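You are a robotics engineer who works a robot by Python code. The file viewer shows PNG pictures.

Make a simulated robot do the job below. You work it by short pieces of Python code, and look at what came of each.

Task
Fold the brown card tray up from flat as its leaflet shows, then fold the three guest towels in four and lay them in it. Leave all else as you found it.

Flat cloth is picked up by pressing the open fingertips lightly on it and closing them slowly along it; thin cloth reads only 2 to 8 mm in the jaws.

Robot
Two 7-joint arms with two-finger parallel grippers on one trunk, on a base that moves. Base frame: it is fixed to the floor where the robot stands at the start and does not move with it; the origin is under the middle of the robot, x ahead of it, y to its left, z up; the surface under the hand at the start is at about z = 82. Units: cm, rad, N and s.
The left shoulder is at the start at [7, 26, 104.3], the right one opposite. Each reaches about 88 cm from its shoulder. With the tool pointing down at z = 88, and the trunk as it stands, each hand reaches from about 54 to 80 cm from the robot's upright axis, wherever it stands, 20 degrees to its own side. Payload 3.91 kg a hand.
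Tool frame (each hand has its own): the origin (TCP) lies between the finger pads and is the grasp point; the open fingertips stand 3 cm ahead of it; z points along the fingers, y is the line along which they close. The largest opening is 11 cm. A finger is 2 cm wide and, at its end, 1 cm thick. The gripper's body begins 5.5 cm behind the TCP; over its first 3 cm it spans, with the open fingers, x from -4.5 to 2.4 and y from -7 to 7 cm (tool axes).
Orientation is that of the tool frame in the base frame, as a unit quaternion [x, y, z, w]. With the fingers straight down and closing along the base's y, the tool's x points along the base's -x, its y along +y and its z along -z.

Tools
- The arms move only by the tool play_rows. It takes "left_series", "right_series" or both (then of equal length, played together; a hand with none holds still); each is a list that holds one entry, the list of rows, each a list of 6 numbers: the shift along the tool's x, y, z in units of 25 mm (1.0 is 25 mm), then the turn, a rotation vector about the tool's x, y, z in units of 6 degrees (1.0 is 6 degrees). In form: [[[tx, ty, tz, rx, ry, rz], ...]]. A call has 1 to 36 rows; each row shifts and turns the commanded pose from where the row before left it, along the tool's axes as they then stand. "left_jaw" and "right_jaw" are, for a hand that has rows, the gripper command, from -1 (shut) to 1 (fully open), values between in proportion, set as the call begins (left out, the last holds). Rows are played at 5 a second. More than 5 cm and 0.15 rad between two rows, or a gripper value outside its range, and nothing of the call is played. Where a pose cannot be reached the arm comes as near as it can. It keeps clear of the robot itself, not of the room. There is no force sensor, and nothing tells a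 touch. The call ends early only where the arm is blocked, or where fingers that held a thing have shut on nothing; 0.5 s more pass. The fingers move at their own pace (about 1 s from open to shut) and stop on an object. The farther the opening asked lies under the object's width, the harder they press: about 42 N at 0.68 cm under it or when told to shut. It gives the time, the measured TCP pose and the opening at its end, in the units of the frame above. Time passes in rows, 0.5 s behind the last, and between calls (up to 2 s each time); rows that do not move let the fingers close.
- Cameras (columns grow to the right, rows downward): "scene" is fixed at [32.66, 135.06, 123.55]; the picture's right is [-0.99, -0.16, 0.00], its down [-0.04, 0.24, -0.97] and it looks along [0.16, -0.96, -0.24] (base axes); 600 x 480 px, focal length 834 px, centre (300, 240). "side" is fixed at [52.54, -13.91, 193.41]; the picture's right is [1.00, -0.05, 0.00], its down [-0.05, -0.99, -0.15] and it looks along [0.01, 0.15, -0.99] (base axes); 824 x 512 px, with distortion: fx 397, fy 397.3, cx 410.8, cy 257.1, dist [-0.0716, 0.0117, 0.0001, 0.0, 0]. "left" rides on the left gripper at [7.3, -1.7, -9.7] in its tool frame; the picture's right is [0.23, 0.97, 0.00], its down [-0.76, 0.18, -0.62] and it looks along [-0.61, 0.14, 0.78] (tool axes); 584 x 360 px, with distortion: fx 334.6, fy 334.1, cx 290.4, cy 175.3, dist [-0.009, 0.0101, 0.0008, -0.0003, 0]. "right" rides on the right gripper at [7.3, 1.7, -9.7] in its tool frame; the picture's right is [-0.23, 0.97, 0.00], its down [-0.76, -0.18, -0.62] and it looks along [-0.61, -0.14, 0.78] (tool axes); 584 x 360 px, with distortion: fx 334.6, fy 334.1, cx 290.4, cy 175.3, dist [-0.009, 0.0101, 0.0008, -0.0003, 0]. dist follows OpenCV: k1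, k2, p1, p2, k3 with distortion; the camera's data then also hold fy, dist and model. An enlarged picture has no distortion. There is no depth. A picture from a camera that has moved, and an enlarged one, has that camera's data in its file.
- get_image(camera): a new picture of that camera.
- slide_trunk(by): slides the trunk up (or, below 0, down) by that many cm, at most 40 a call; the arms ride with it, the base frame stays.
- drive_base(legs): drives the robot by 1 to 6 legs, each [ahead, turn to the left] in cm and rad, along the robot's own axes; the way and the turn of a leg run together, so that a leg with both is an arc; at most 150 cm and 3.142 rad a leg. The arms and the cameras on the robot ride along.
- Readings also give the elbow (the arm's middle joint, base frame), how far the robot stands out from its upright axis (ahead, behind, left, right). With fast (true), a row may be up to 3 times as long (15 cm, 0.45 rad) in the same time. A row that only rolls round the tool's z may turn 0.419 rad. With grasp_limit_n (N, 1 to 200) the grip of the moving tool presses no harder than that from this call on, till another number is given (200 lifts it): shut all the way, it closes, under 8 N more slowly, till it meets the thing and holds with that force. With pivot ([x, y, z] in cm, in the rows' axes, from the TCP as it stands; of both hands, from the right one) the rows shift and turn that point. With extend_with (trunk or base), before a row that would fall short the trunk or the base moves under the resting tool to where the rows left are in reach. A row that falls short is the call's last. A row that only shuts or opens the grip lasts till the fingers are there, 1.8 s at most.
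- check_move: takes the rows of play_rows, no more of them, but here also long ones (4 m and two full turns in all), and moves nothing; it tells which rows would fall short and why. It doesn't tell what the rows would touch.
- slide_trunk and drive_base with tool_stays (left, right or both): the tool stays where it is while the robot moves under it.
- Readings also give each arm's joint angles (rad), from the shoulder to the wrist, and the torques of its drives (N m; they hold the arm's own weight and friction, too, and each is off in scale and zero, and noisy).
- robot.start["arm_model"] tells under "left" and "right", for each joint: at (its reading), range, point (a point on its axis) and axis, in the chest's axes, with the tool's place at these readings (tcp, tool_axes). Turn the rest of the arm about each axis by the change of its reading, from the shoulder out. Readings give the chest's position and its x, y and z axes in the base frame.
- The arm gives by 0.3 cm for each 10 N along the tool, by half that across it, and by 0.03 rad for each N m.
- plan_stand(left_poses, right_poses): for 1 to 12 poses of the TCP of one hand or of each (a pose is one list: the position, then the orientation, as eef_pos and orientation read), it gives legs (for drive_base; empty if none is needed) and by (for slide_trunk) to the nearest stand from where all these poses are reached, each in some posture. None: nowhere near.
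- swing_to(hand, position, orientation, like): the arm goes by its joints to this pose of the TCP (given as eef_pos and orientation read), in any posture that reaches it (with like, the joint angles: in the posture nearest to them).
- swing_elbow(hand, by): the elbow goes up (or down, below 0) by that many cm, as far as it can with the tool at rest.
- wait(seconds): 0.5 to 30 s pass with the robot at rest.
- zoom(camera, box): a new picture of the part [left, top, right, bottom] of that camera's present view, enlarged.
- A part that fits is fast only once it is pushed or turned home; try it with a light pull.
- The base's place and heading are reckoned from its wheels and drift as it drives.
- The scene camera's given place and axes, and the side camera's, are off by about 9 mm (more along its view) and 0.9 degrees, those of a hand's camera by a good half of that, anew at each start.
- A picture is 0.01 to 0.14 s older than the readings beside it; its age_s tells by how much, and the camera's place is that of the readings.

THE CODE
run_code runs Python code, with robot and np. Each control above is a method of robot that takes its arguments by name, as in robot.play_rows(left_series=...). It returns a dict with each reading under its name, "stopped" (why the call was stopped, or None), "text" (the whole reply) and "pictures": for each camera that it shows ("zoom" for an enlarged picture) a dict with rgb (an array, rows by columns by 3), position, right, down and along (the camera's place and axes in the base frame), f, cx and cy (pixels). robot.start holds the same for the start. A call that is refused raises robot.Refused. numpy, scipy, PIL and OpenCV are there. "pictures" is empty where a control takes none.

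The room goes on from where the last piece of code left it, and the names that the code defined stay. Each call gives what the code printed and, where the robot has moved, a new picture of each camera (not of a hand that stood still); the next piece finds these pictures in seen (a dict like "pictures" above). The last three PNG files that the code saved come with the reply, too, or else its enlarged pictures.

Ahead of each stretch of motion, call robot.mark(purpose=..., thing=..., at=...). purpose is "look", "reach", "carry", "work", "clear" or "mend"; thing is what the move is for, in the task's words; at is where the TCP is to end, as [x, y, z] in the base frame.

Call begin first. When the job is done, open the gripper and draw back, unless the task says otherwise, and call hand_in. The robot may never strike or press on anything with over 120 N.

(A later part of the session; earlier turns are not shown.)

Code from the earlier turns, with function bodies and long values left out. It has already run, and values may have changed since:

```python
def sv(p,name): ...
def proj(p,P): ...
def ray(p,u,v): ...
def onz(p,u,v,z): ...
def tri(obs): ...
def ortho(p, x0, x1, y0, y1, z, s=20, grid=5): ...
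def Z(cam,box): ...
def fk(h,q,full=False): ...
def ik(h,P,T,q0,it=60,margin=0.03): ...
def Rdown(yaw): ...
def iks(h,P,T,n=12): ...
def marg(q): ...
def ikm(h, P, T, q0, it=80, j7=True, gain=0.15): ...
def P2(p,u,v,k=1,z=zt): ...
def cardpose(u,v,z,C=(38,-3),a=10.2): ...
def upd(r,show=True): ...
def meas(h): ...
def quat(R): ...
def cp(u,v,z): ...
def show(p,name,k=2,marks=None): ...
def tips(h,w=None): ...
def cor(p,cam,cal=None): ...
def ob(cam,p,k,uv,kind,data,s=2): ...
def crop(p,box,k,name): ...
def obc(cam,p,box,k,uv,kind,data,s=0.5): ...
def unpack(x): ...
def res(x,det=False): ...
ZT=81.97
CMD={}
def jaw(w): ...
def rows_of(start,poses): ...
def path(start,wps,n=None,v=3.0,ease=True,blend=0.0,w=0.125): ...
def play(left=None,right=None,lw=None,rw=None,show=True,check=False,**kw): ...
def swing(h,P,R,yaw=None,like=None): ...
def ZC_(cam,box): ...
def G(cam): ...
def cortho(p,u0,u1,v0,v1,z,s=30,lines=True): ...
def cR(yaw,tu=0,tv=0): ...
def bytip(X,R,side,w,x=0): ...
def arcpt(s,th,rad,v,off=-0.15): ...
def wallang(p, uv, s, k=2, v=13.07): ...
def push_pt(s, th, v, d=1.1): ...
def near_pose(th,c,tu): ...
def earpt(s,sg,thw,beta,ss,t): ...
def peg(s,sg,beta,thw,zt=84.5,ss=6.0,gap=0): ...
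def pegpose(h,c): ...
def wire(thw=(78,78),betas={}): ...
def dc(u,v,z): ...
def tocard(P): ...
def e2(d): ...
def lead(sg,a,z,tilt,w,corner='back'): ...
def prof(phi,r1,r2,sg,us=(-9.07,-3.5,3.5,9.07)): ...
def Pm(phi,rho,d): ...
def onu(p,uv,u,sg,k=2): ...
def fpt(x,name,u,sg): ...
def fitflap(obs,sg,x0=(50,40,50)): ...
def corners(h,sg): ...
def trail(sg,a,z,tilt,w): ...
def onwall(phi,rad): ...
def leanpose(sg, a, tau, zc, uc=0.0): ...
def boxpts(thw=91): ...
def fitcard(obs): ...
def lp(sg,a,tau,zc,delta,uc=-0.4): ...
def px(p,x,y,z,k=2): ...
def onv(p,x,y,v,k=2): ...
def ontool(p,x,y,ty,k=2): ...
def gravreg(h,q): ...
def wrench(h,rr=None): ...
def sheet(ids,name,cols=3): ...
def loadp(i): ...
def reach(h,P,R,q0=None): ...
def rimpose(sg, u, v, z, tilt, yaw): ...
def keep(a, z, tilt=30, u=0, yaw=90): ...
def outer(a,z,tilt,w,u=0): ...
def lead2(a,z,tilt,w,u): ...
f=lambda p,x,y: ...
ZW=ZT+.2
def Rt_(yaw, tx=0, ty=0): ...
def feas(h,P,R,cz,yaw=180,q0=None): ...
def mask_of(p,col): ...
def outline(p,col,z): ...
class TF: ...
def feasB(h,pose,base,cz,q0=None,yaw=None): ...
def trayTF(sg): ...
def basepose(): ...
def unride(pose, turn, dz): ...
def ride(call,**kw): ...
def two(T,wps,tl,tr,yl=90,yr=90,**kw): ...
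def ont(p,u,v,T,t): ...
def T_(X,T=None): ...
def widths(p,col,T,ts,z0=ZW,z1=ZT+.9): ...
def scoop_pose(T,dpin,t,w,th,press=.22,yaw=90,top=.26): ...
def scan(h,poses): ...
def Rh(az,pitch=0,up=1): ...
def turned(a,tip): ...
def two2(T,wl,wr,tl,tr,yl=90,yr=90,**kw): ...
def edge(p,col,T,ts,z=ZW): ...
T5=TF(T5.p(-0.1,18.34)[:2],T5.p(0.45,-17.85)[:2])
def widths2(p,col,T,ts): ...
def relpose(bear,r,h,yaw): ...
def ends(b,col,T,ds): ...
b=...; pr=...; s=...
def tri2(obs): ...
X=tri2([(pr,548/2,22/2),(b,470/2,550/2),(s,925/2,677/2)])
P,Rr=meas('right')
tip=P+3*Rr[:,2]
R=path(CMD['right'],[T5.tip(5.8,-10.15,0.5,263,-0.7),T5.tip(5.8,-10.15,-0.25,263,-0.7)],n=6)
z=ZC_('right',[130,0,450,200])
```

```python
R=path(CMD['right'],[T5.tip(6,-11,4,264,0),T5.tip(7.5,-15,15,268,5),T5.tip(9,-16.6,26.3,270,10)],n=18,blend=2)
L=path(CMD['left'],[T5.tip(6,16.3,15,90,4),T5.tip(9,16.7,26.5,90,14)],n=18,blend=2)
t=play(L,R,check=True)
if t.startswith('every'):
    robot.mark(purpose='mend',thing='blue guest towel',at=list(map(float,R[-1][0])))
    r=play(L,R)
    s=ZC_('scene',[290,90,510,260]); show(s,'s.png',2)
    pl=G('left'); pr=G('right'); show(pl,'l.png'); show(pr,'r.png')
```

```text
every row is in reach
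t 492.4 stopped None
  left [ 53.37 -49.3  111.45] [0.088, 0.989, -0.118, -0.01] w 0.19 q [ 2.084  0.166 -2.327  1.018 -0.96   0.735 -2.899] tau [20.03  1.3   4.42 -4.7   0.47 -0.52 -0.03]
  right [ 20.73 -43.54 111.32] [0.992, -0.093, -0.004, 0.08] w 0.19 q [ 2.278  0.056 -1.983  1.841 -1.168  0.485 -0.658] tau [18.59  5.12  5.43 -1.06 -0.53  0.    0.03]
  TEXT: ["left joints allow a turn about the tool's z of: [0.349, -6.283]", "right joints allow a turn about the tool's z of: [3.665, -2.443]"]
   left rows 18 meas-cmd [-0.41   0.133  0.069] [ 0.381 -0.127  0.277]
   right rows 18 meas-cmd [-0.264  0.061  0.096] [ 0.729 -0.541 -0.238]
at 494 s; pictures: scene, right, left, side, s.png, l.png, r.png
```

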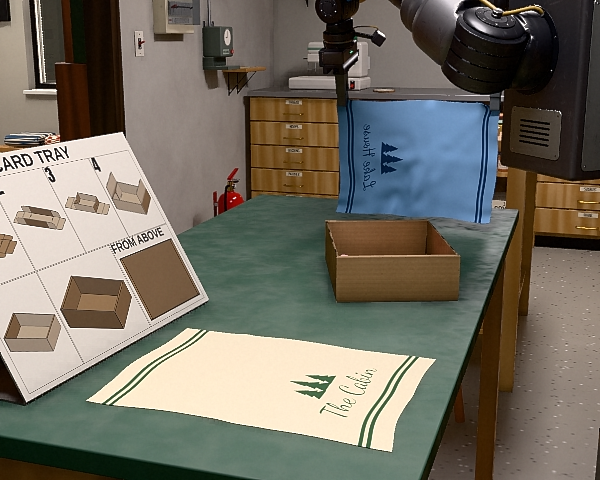

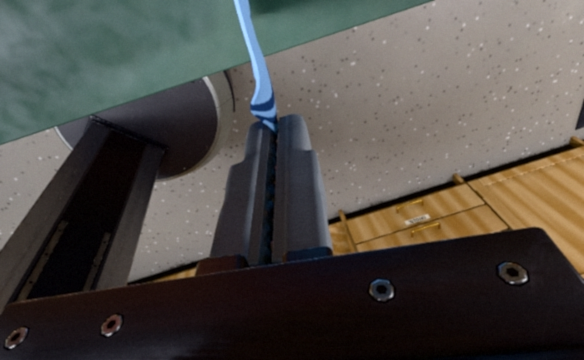

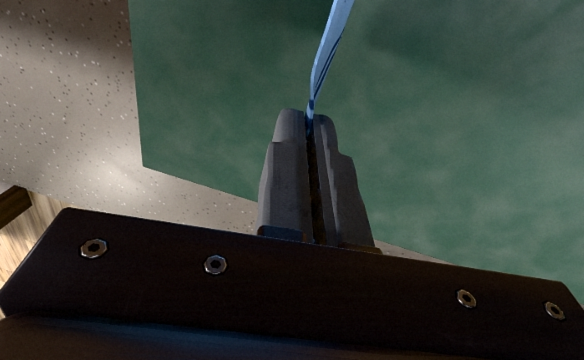

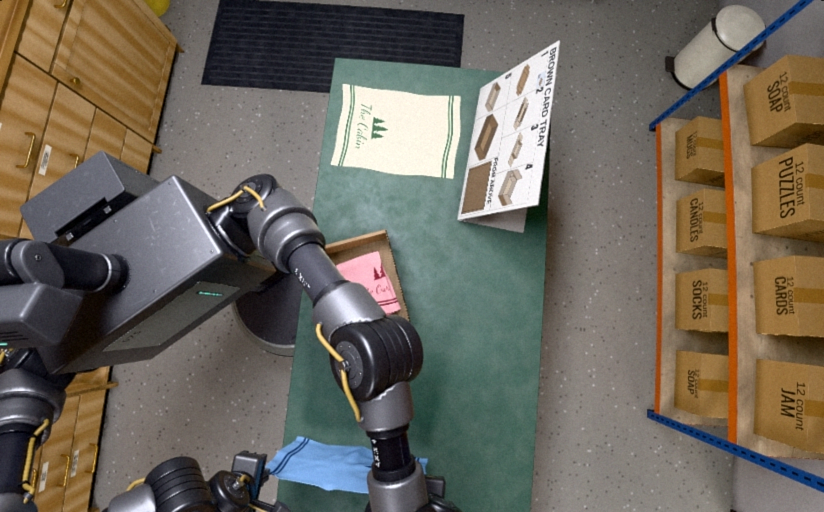

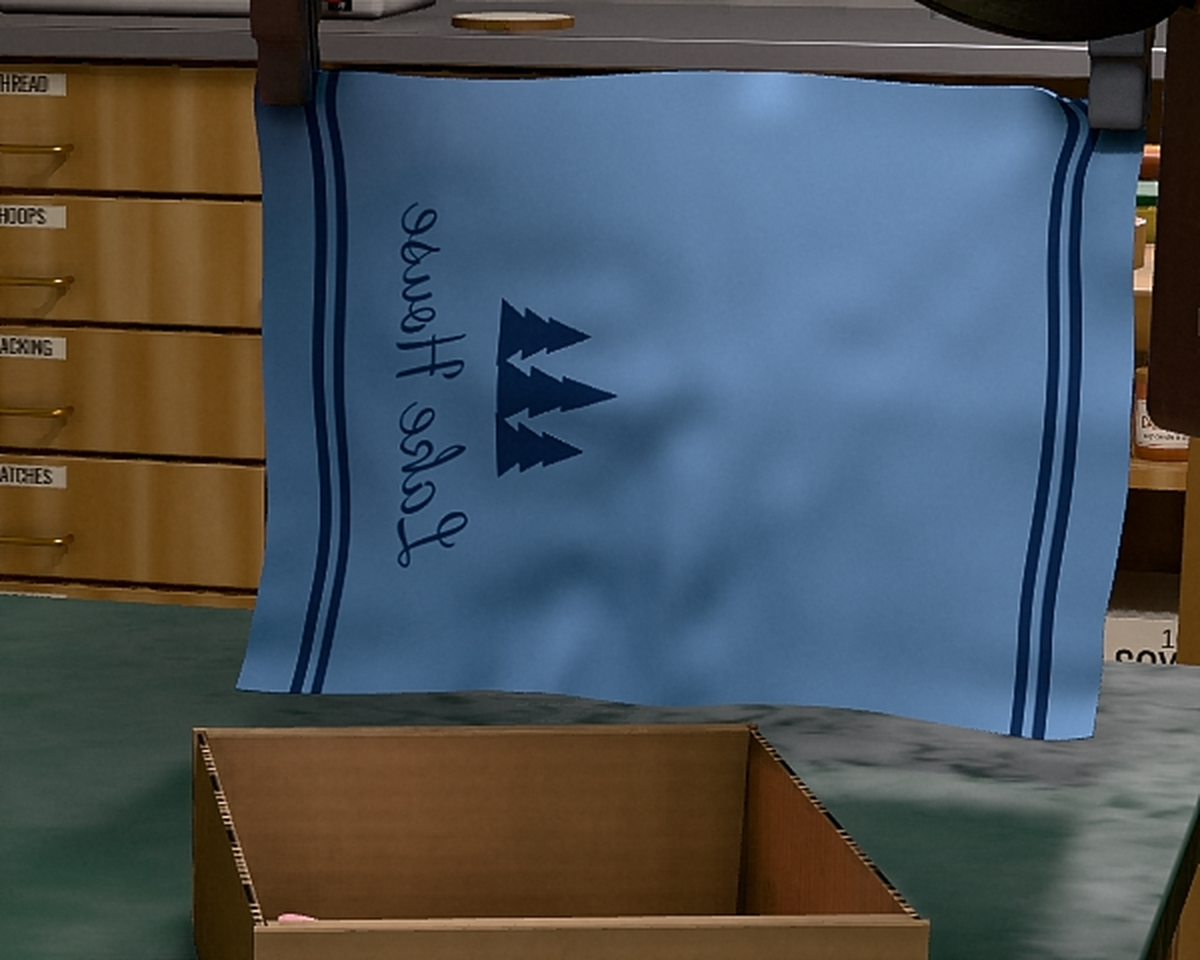

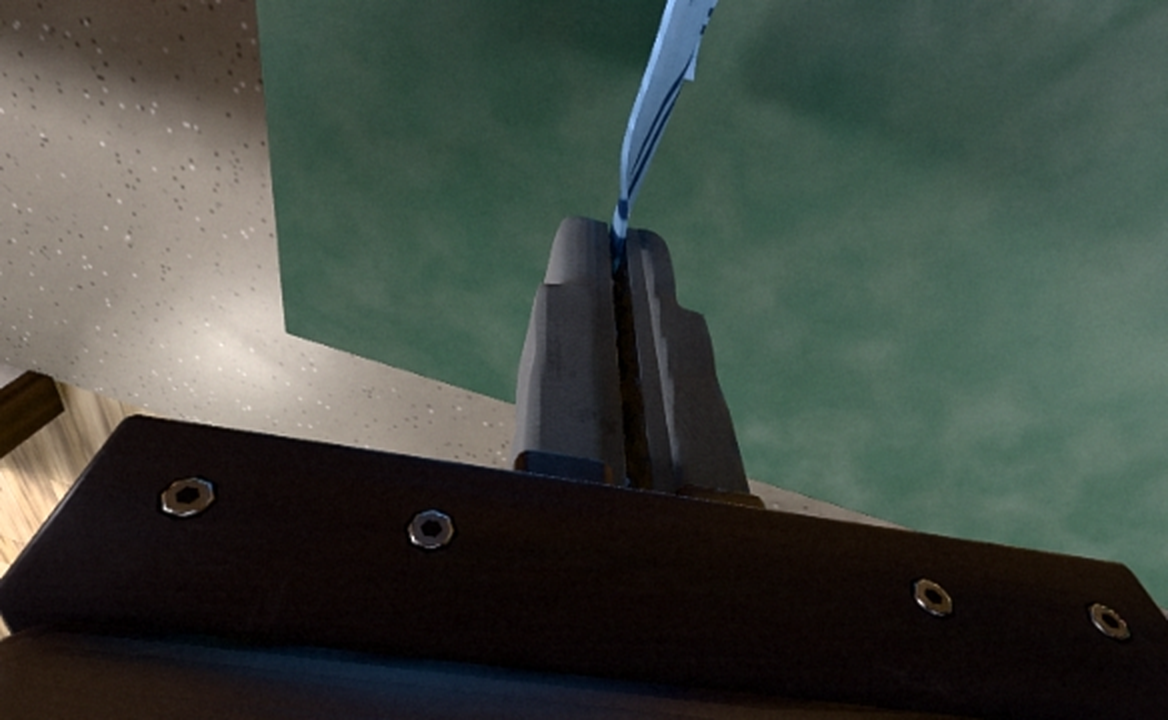

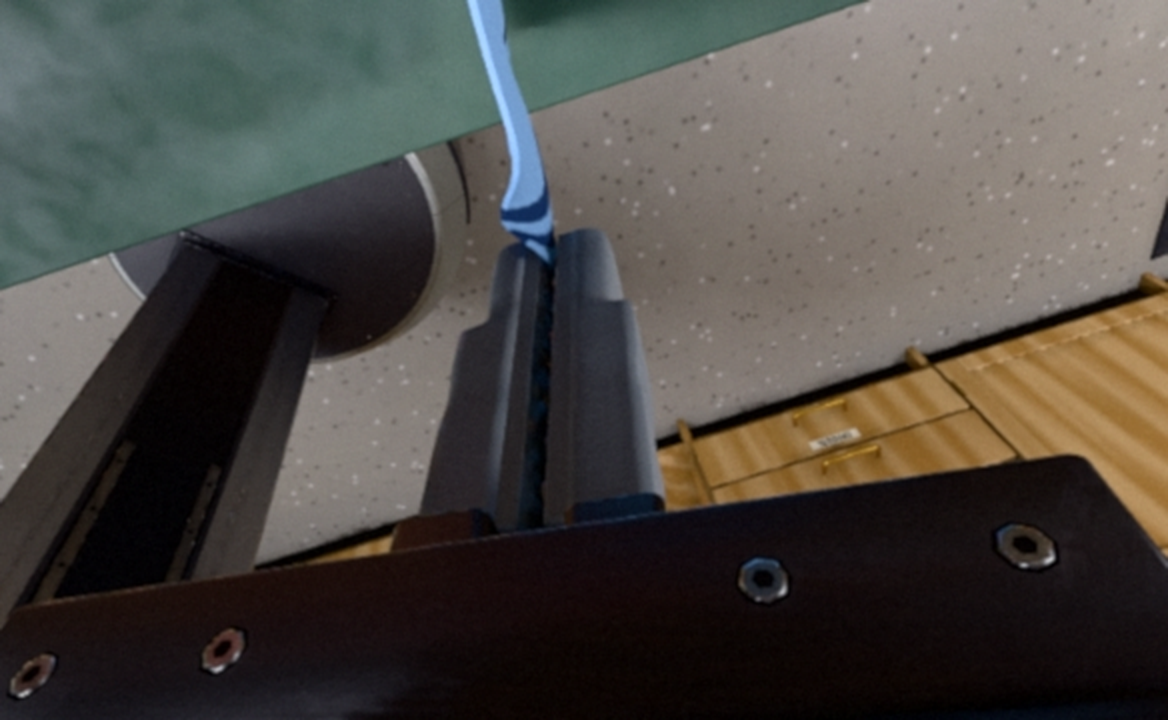

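```python
wl=[(-5.5,25.2,4),(-1,22.8,8),(4,18,13),(10,11.4,18)]
L,R=two2(T5,[(d,h+.0,a) for d,h,a in wl],[(d,h-.1,a*.7) for d,h,a in wl],16.7,-16.6,yl=90,yr=270,n=24,blend=1.2)
t=play(L,R,check=True)
if t.startswith('every'):
    robot.mark(purpose='work',thing='blue guest towel',at=list(map(float,L[-1][0])))
    r=play(L,R)
    s=ZC_('scene',[290,130,510,260]); show(s,'s.png',2)
    pl=G('left'); pr=G('right'); show(pl,'l.png'); show(pr,'r.png')
    b=ZC_('side',[280,360,460,490]); show(b,'b.png',1)
```

```text
every row is in reach
t 499.5 stopped None
  left [ 53.31 -49.97  96.27] [0.088, 0.984, -0.153, -0.014] w 0.19 q [ 1.833  0.255 -2.267  1.131 -0.756  0.415 -2.834] tau [20.31  0.2   5.65 -3.52  0.67 -0.26 -0.06]
  right [ 20.74 -44.24  96.24] [0.99, -0.096, -0.005, 0.103] w 0.19 q [ 1.99  -0.019 -2.122  1.868 -1.098  0.133 -0.564] tau [21.05  4.79  5.75  0.91 -0.6  -0.09  0.07]
  TEXT: ["left joints allow a turn about the tool's z of: [0.349, -6.283]", "right joints allow a turn about the tool's z of: [3.665, -2.618]"]
   left rows 24 meas-cmd [-0.326  0.248  0.047] [ 0.322 -0.022  0.213]
   right rows 24 meas-cmd [-0.097  0.213  0.042] [ 0.656 -0.7   -0.576]
at 500 s; pictures: scene, right, left, side, l.png, r.png, b.png
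```

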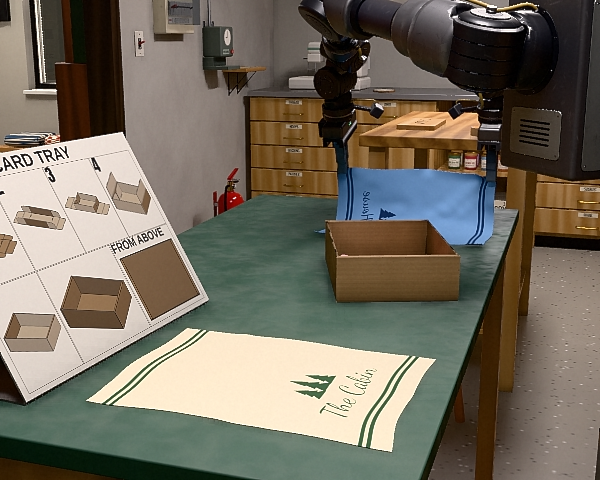

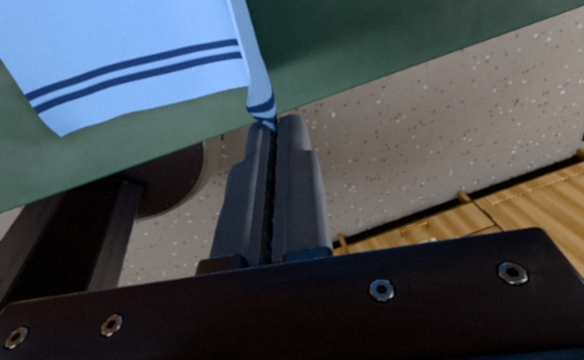

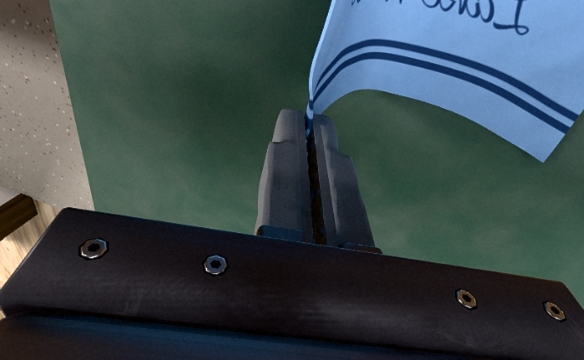

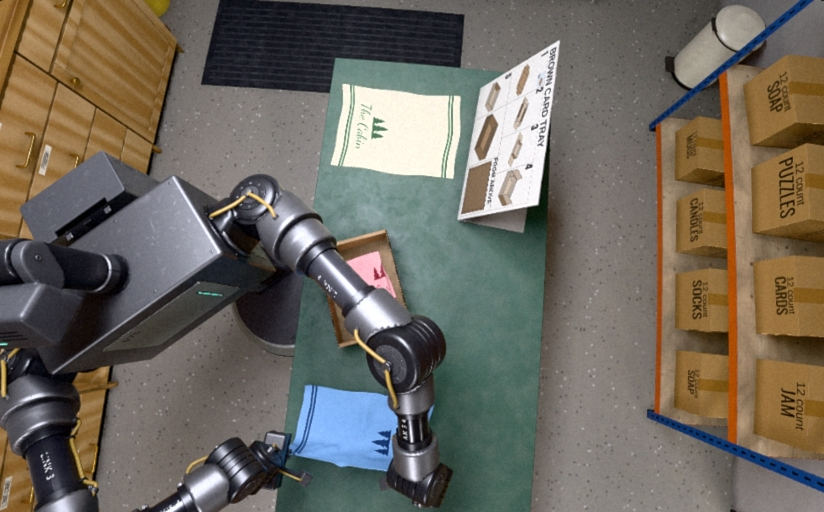

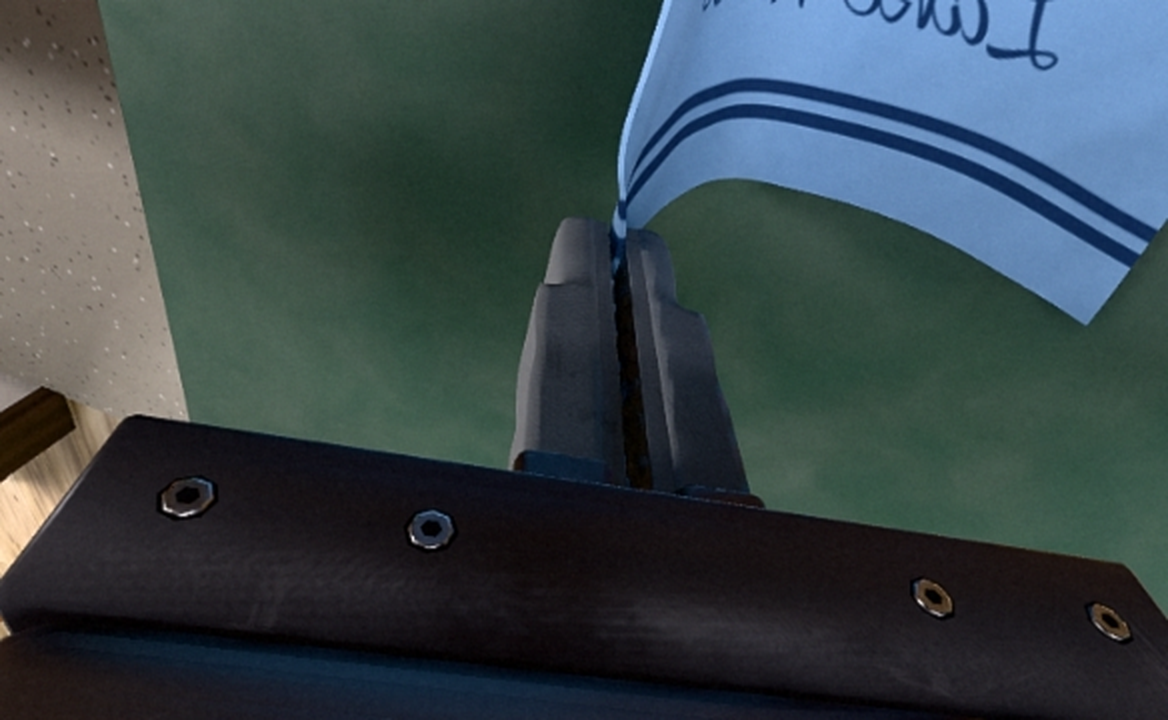

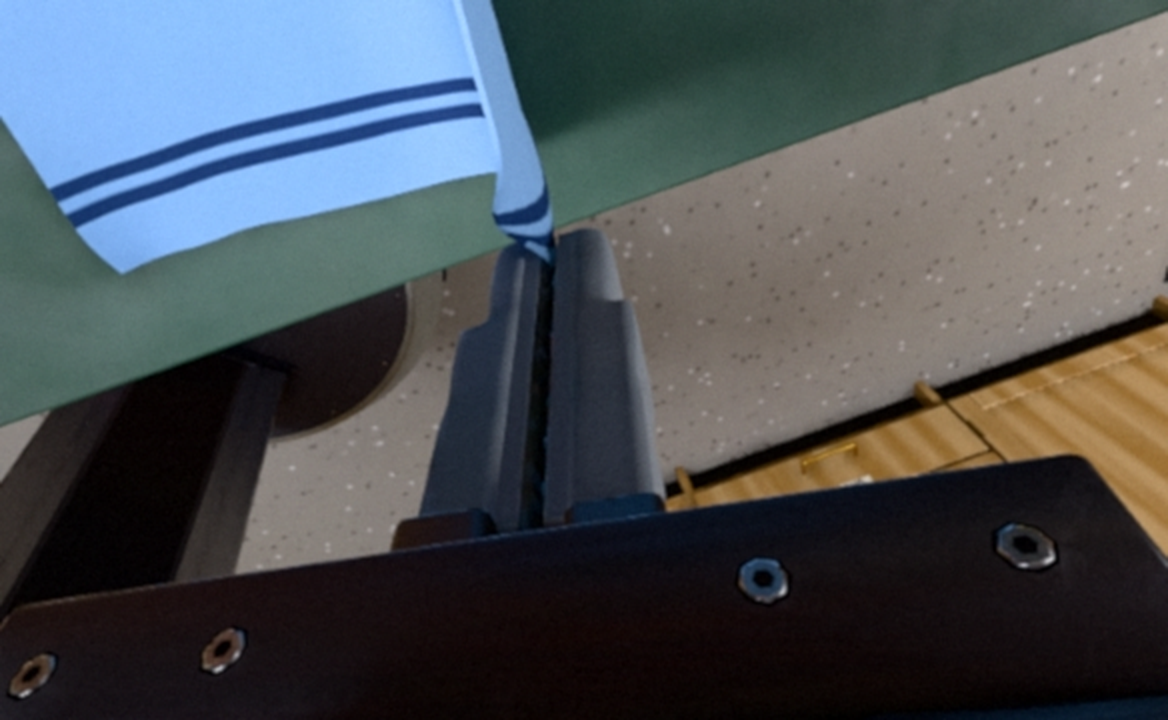

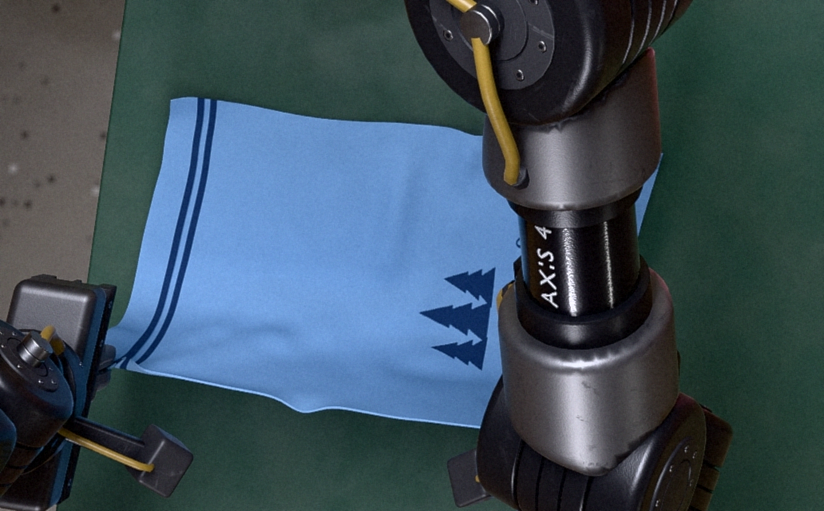

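```python
o=T5.inv(outline(b,'blue',ZW))
print([(t,float(o[abs(o[:,1]-t)<.25,0].min().round(2))) for t in range(-16,19,2) if (abs(o[:,1]-t)<.25).any()])
for h in (.2,.8):
    print(h,T5.inv(onz(b,171,99,ZT+h)).round(2),T5.inv(onz(b,662,153,ZT+h)).round(2),'|',T5.inv(onz(pr,123/2,273/2,ZT+h)).round(2),T5.inv(onz(pl,1087/2,324/2,ZT+h)).round(2))
print([T5.inv(onz(pl,u/2,v/2,ZW)).round(2) for u,v in [(1160,232),(1000,268),(900,218),(800,190)]])
print([T5.inv(onz(pr,u/2,v/2,ZW)).round(2) for u,v in [(50,192),(2,120),(240,232),(400,190)]])
for h in ('left','right'):
    P,Rr=meas(h); print(h,T5.inv(P+3*Rr[:,2]).round(2))
```

```text
[(-16, -4.71), (-14, -4.69), (-12, -4.64), (-10, -4.51), (-8, -4.37), (-6, -4.39), (-4, -4.49), (-2, -4.71), (0, -4.81), (2, -4.84), (4, -4.56), (6, -1.53), (8, 0.35)]
0.2 [ -4.3  -17.72] [-4.87 17.84] | [ -4.8  -17.58] [-5.84 18.33]
0.8 [ -4.42 -17.58] [-4.99 17.79] | [ -4.45 -17.37] [-5.5 18.1]
[array([-5.63, 14.65]), array([-2.2 , 17.47]), array([ 1.68, 16.98]), array([ 5.25, 17.22])]
[array([ -5.08, -14.29]), array([ -4.85, -11.94]), array([ -0.38, -17.45]), array([  5.47, -17.76])]
left [ 9.8  16.34]
right [  9.77 -16.71]
at 500 s; pictures: none, as the robot has not moved
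```

```python
L,R=two2(T5,[(7.2,10.3,12),(2.6,6.2,5),(-1.6,1.7,0)],[(7.5,10.2,8),(3.1,6.1,3),(-0.9,1.55,0)],17.05,-16.45,yl=90,yr=270,n=13,blend=1.5)
t=play(L,R,check=True)
if t.startswith('every'):
    robot.mark(purpose='work',thing='blue guest towel',at=list(map(float,L[-1][0])))
    r=play(L,R)
    pl=G('left'); pr=G('right'); show(pl,'l.png'); show(pr,'r.png')
    b=ZC_('side',[280,360,460,490]); show(b,'b.png',1)
    widths(b,'blue',T5,range(-16,18,4))
```

```text
every row is in reach
t 502.8 stopped None
  left [ 55.56 -39.48  86.75] [0.09, 0.996, 0.002, 0.002] w 0.19 q [ 1.751  0.274 -2.41   1.222 -0.862  0.41  -2.864] tau [20.06  0.47  4.81 -3.03 -0.11 -0.14 -0.09]
  right [ 22.96 -34.09  86.68] [0.995, -0.095, 0.007, -0.005] w 0.19 q [ 1.745 -0.115 -2.11   1.831 -0.972  0.028 -0.475] tau [19.84  3.23  6.47  1.89  0.01  0.16 -0.02]
  TEXT: ["left joints allow a turn about the tool's z of: [0.175, -6.283]", "right joints allow a turn about the tool's z of: [3.491, -2.618]"]
   left rows 13 meas-cmd [-0.354  0.305  0.08 ] [ 0.207 -0.249  0.113]
   right rows 13 meas-cmd [0.119 0.314 0.16 ] [ 0.498 -0.851 -0.469]
-16 -4.72 8.26
-12 -4.64 8.26
-8 -4.38 8.33
-4 -4.47 8.33
0 -4.81 8.2
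4 -4.69 8.31
8 -4.26 8.27
at 503 s; pictures: scene, right, left, side, l.png, r.png, b.png
```

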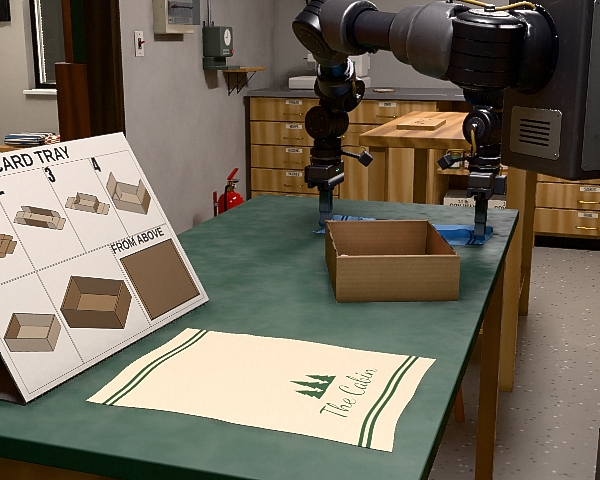

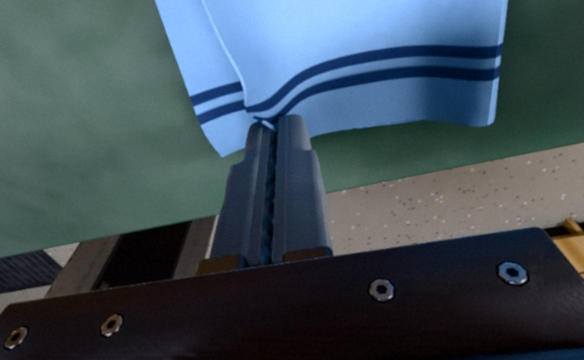

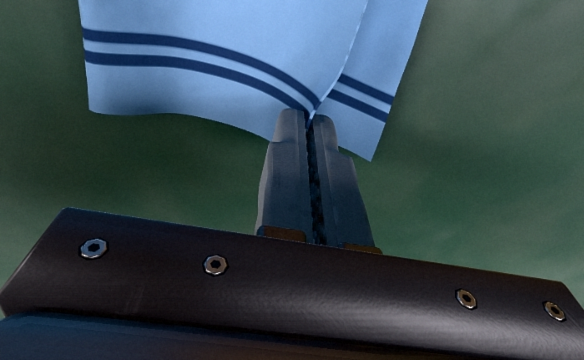

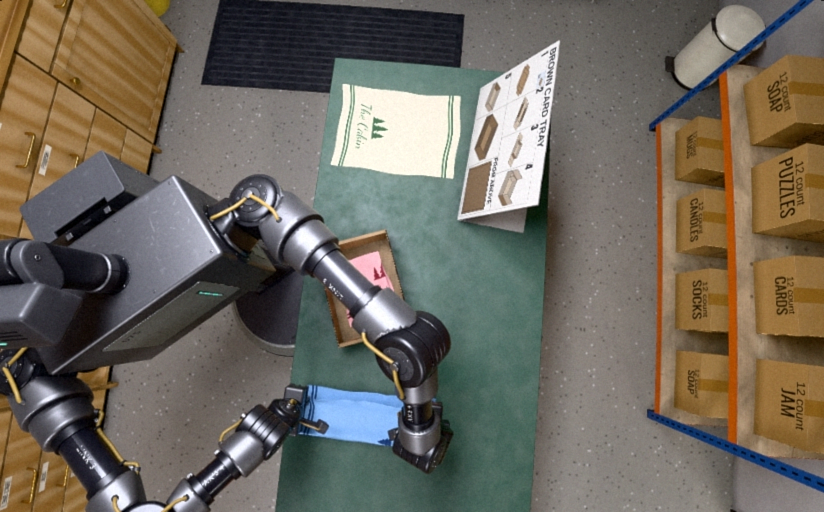

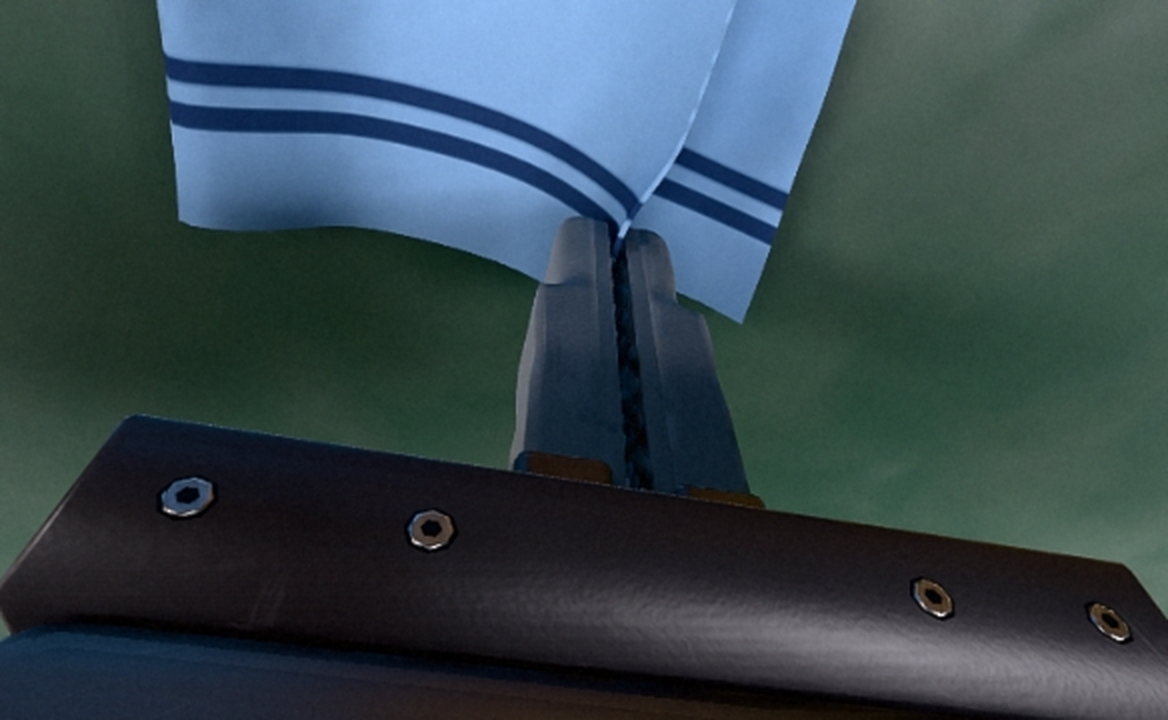

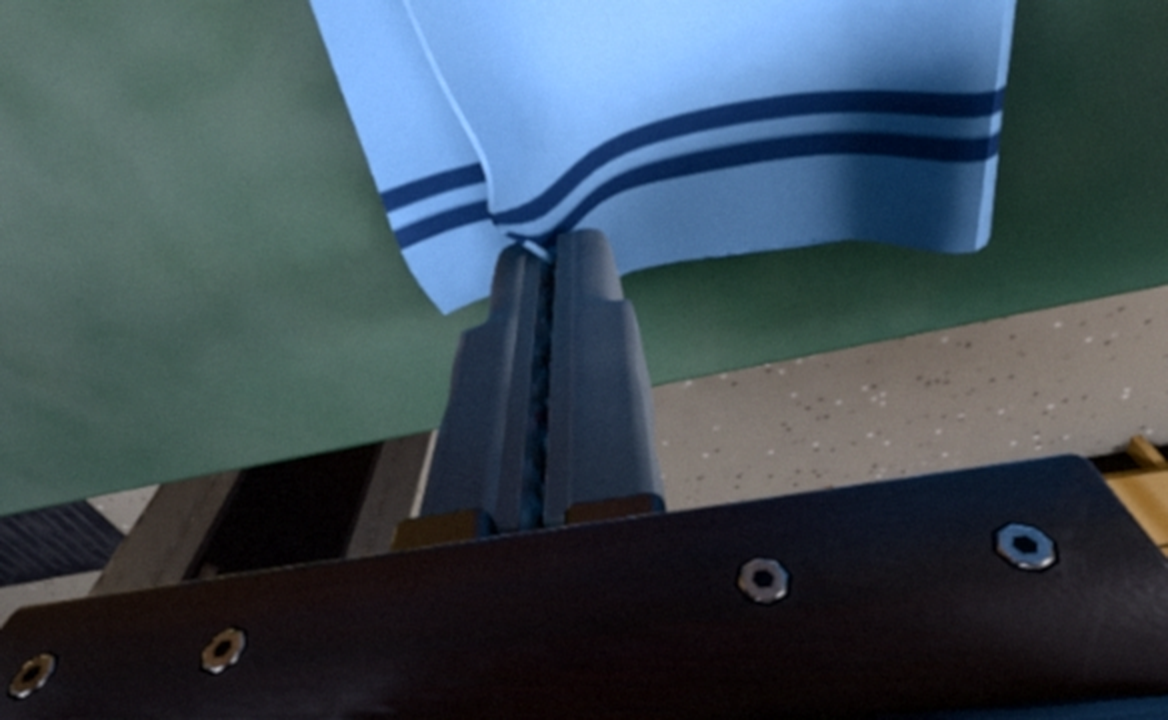

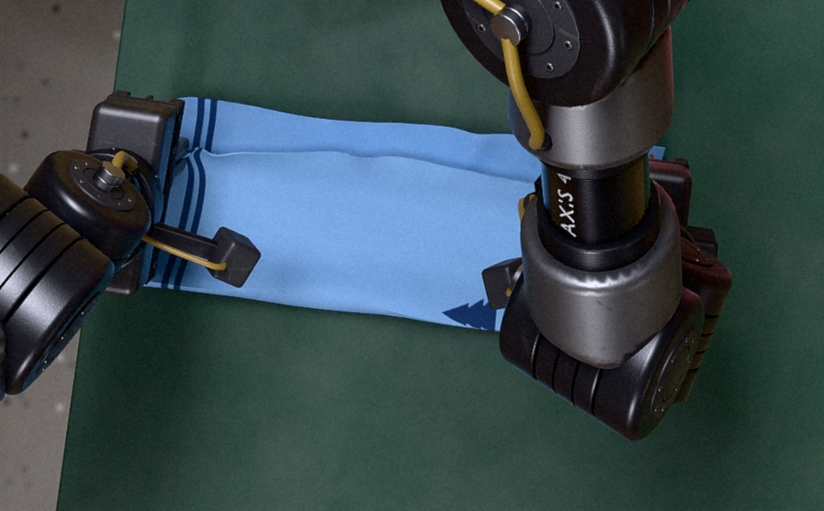

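```python
L=path(CMD['left'],[T5.tip(-2.5,17.05,1.4,90,0)],n=3); R=path(CMD['right'],[T5.tip(-1.8,-16.45,1.3,270,0)],n=3)
r=play(L,R,show=False)
L=[CMD['left']]*2+path(CMD['left'],[T5.tip(-1,16.5,7,90,0)],n=5)
R=[CMD['right']]*2+path(CMD['right'],[T5.tip(-0.5,-16,7,270,0)],n=5)
robot.mark(purpose='clear',thing='blue guest towel',at=list(map(float,L[-1][0])))
r=play(L,R,lw=8.5,rw=8.5)
pl=G('left'); pr=G('right'); show(pl,'l.png'); show(pr,'r.png')
b=ZC_('side',[280,360,460,490]); show(b,'b.png',1)
widths(b,'blue',T5,range(-16,18,4))
```

```text
left rows 3 meas-cmd [-0.317  0.32   0.07 ] [ 0.218 -0.135  0.113]
   right rows 3 meas-cmd [0.136 0.319 0.18 ] [ 0.622 -0.748 -0.469]
t 506.9 stopped None
  left [ 54.95 -40.01  92.11] [0.09, 0.996, 0.001, 0.001] w 8.46 q [ 1.854  0.276 -2.389  1.272 -0.922  0.463 -2.852] tau [19.29 -0.39  5.24 -3.16 -0.01  0.01 -0.08]
  right [ 23.27 -34.62  92.14] [0.995, -0.096, 0.006, -0.005] w 8.46 q [ 1.862 -0.089 -2.046  1.874 -0.998  0.131 -0.449] tau [19.83  3.62  6.6   1.01 -0.02 -0.1   0.05]
  TEXT: ["left joints allow a turn about the tool's z of: [0.175, -6.109]", "right joints allow a turn about the tool's z of: [3.491, -2.618]"]
   left rows 7 meas-cmd [-0.314  0.266  0.14 ] [ 0.104 -0.125  0.113]
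   right rows 7 meas-cmd [0.059 0.259 0.17 ] [ 0.508 -0.737 -0.583]
-16 -4.79 6.57
-12 -4.65 7.04
-8 -4.4 8.26
-4 -4.5 8.3
0 -4.88 7.98
4 -4.77 7.85
8 -2.67 1.16
at 507 s; pictures: scene, right, left, side, l.png, r.png, b.png
```

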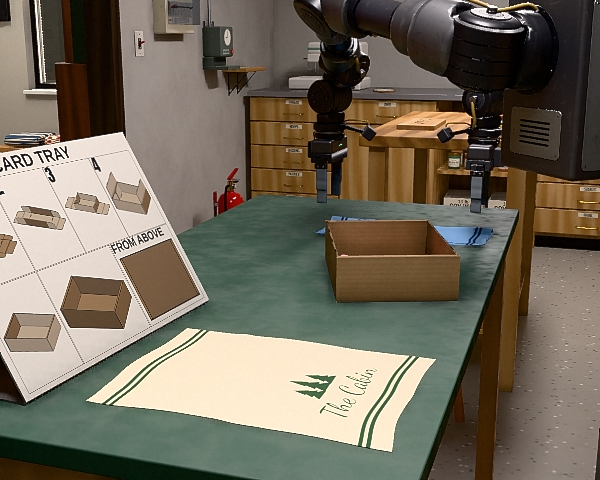

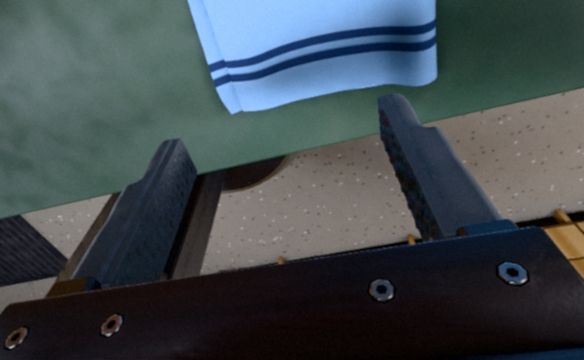

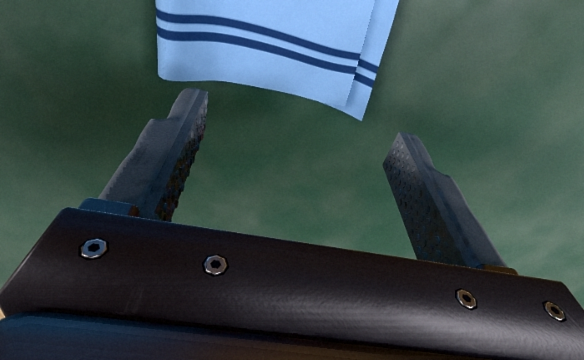

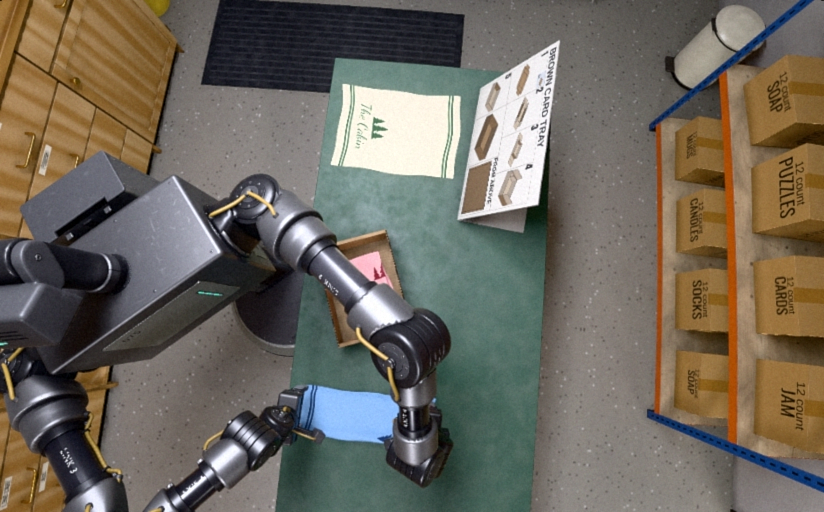

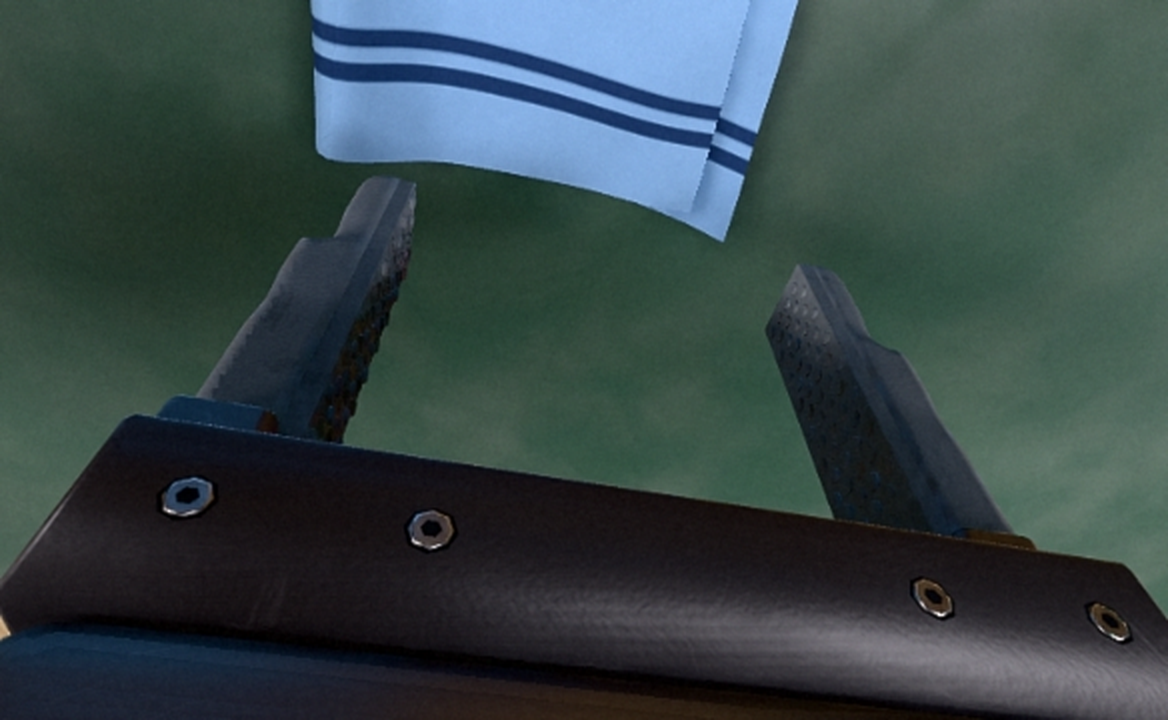

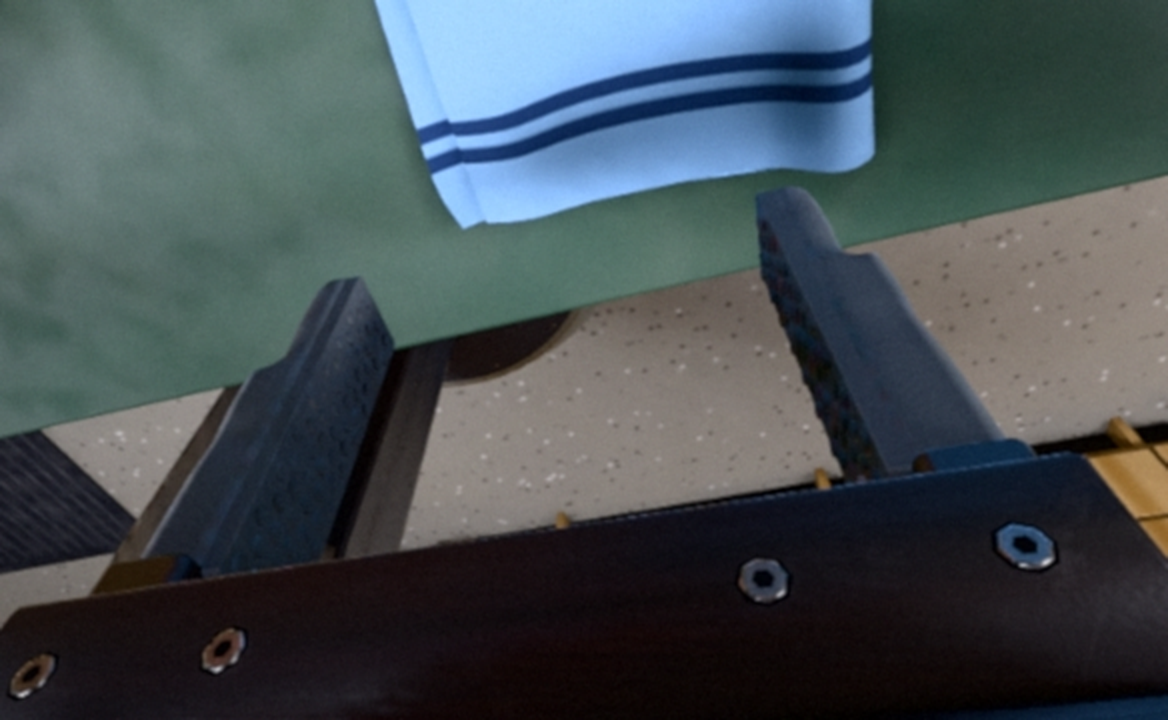

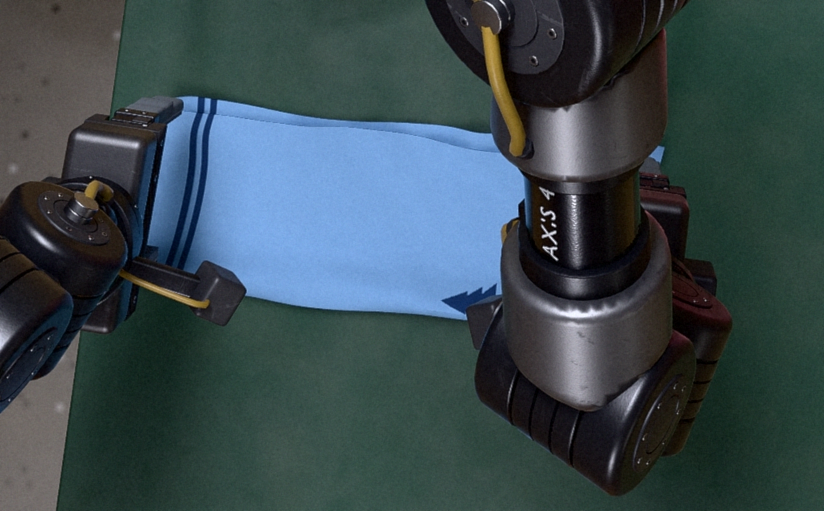

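```python
pk=relpose(-42,52,20,250)
L=path(CMD['left'],[T5.tip(6,4,7,160),T5.tip(7.6,0.3,4.0,180)],n=16,blend=1.5,w=0.14)
R=path(CMD['right'],[pk],n=15)
t=play(L,R,check=True)
robot.mark(purpose='reach',thing='blue guest towel',at=list(map(float,L[-1][0])))
r=play(L,R,lw=9)
pl=G('left'); show(pl,'l.png')
b=ZC_('side',[280,360,460,490]); show(b,'b.png',1)
ends(b,'blue',T5,range(-3,8)); print(T5.inv(meas('left')[0]))
s=ZC_('scene',[300,185,500,255]); show(s,'s.png',2)
```

```text
every row is in reach
t 510.5 stopped None
  left [ 37.34 -45.62  89.  ] [-0.641, 0.768, 0.001, 0.004] w 8.96 q [ 1.639  0.045 -1.953  1.216 -1.243  0.192 -1.129] tau [19.18  1.02  6.98 -1.19  0.04 -0.11 -0.05]
  right [ -8.63 -50.78 104.61] [0.994, 0.105, 0.005, -0.005] w 8.46 q [ 2.314  0.937 -2.182  2.37  -1.272  0.309 -1.436] tau [13.56 -6.73  6.46  0.47  0.   -0.13  0.1 ]
  TEXT: ["left joints allow a turn about the tool's z of: [2.269, -4.189]", "right joints allow a turn about the tool's z of: [4.363, -1.571]"]
   left rows 16 meas-cmd [-0.434  0.178  0.03 ] [ 0.381 -0.279  0.138]
   right rows 16 meas-cmd [-0.278  0.3   -0.36 ] [ 0.633 -0.507 -0.53 ]
[(-3, -18.0, 17.6), (-2, -18.1, 17.4), (-1, -18.0, 17.3), (0, -18.0, 17.3), (1, -17.9, 17.3), (2, -18.0, 17.3), (3, -18.1, 17.3), (4, -18.2, 17.3), (5, -18.2, 17.3), (6, -18.3, 17.4), (7, -18.5, 17.4)]
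[ 7.503 -0.159]
at 511 s; pictures: scene, right, left, side, l.png, b.png, s.png
```

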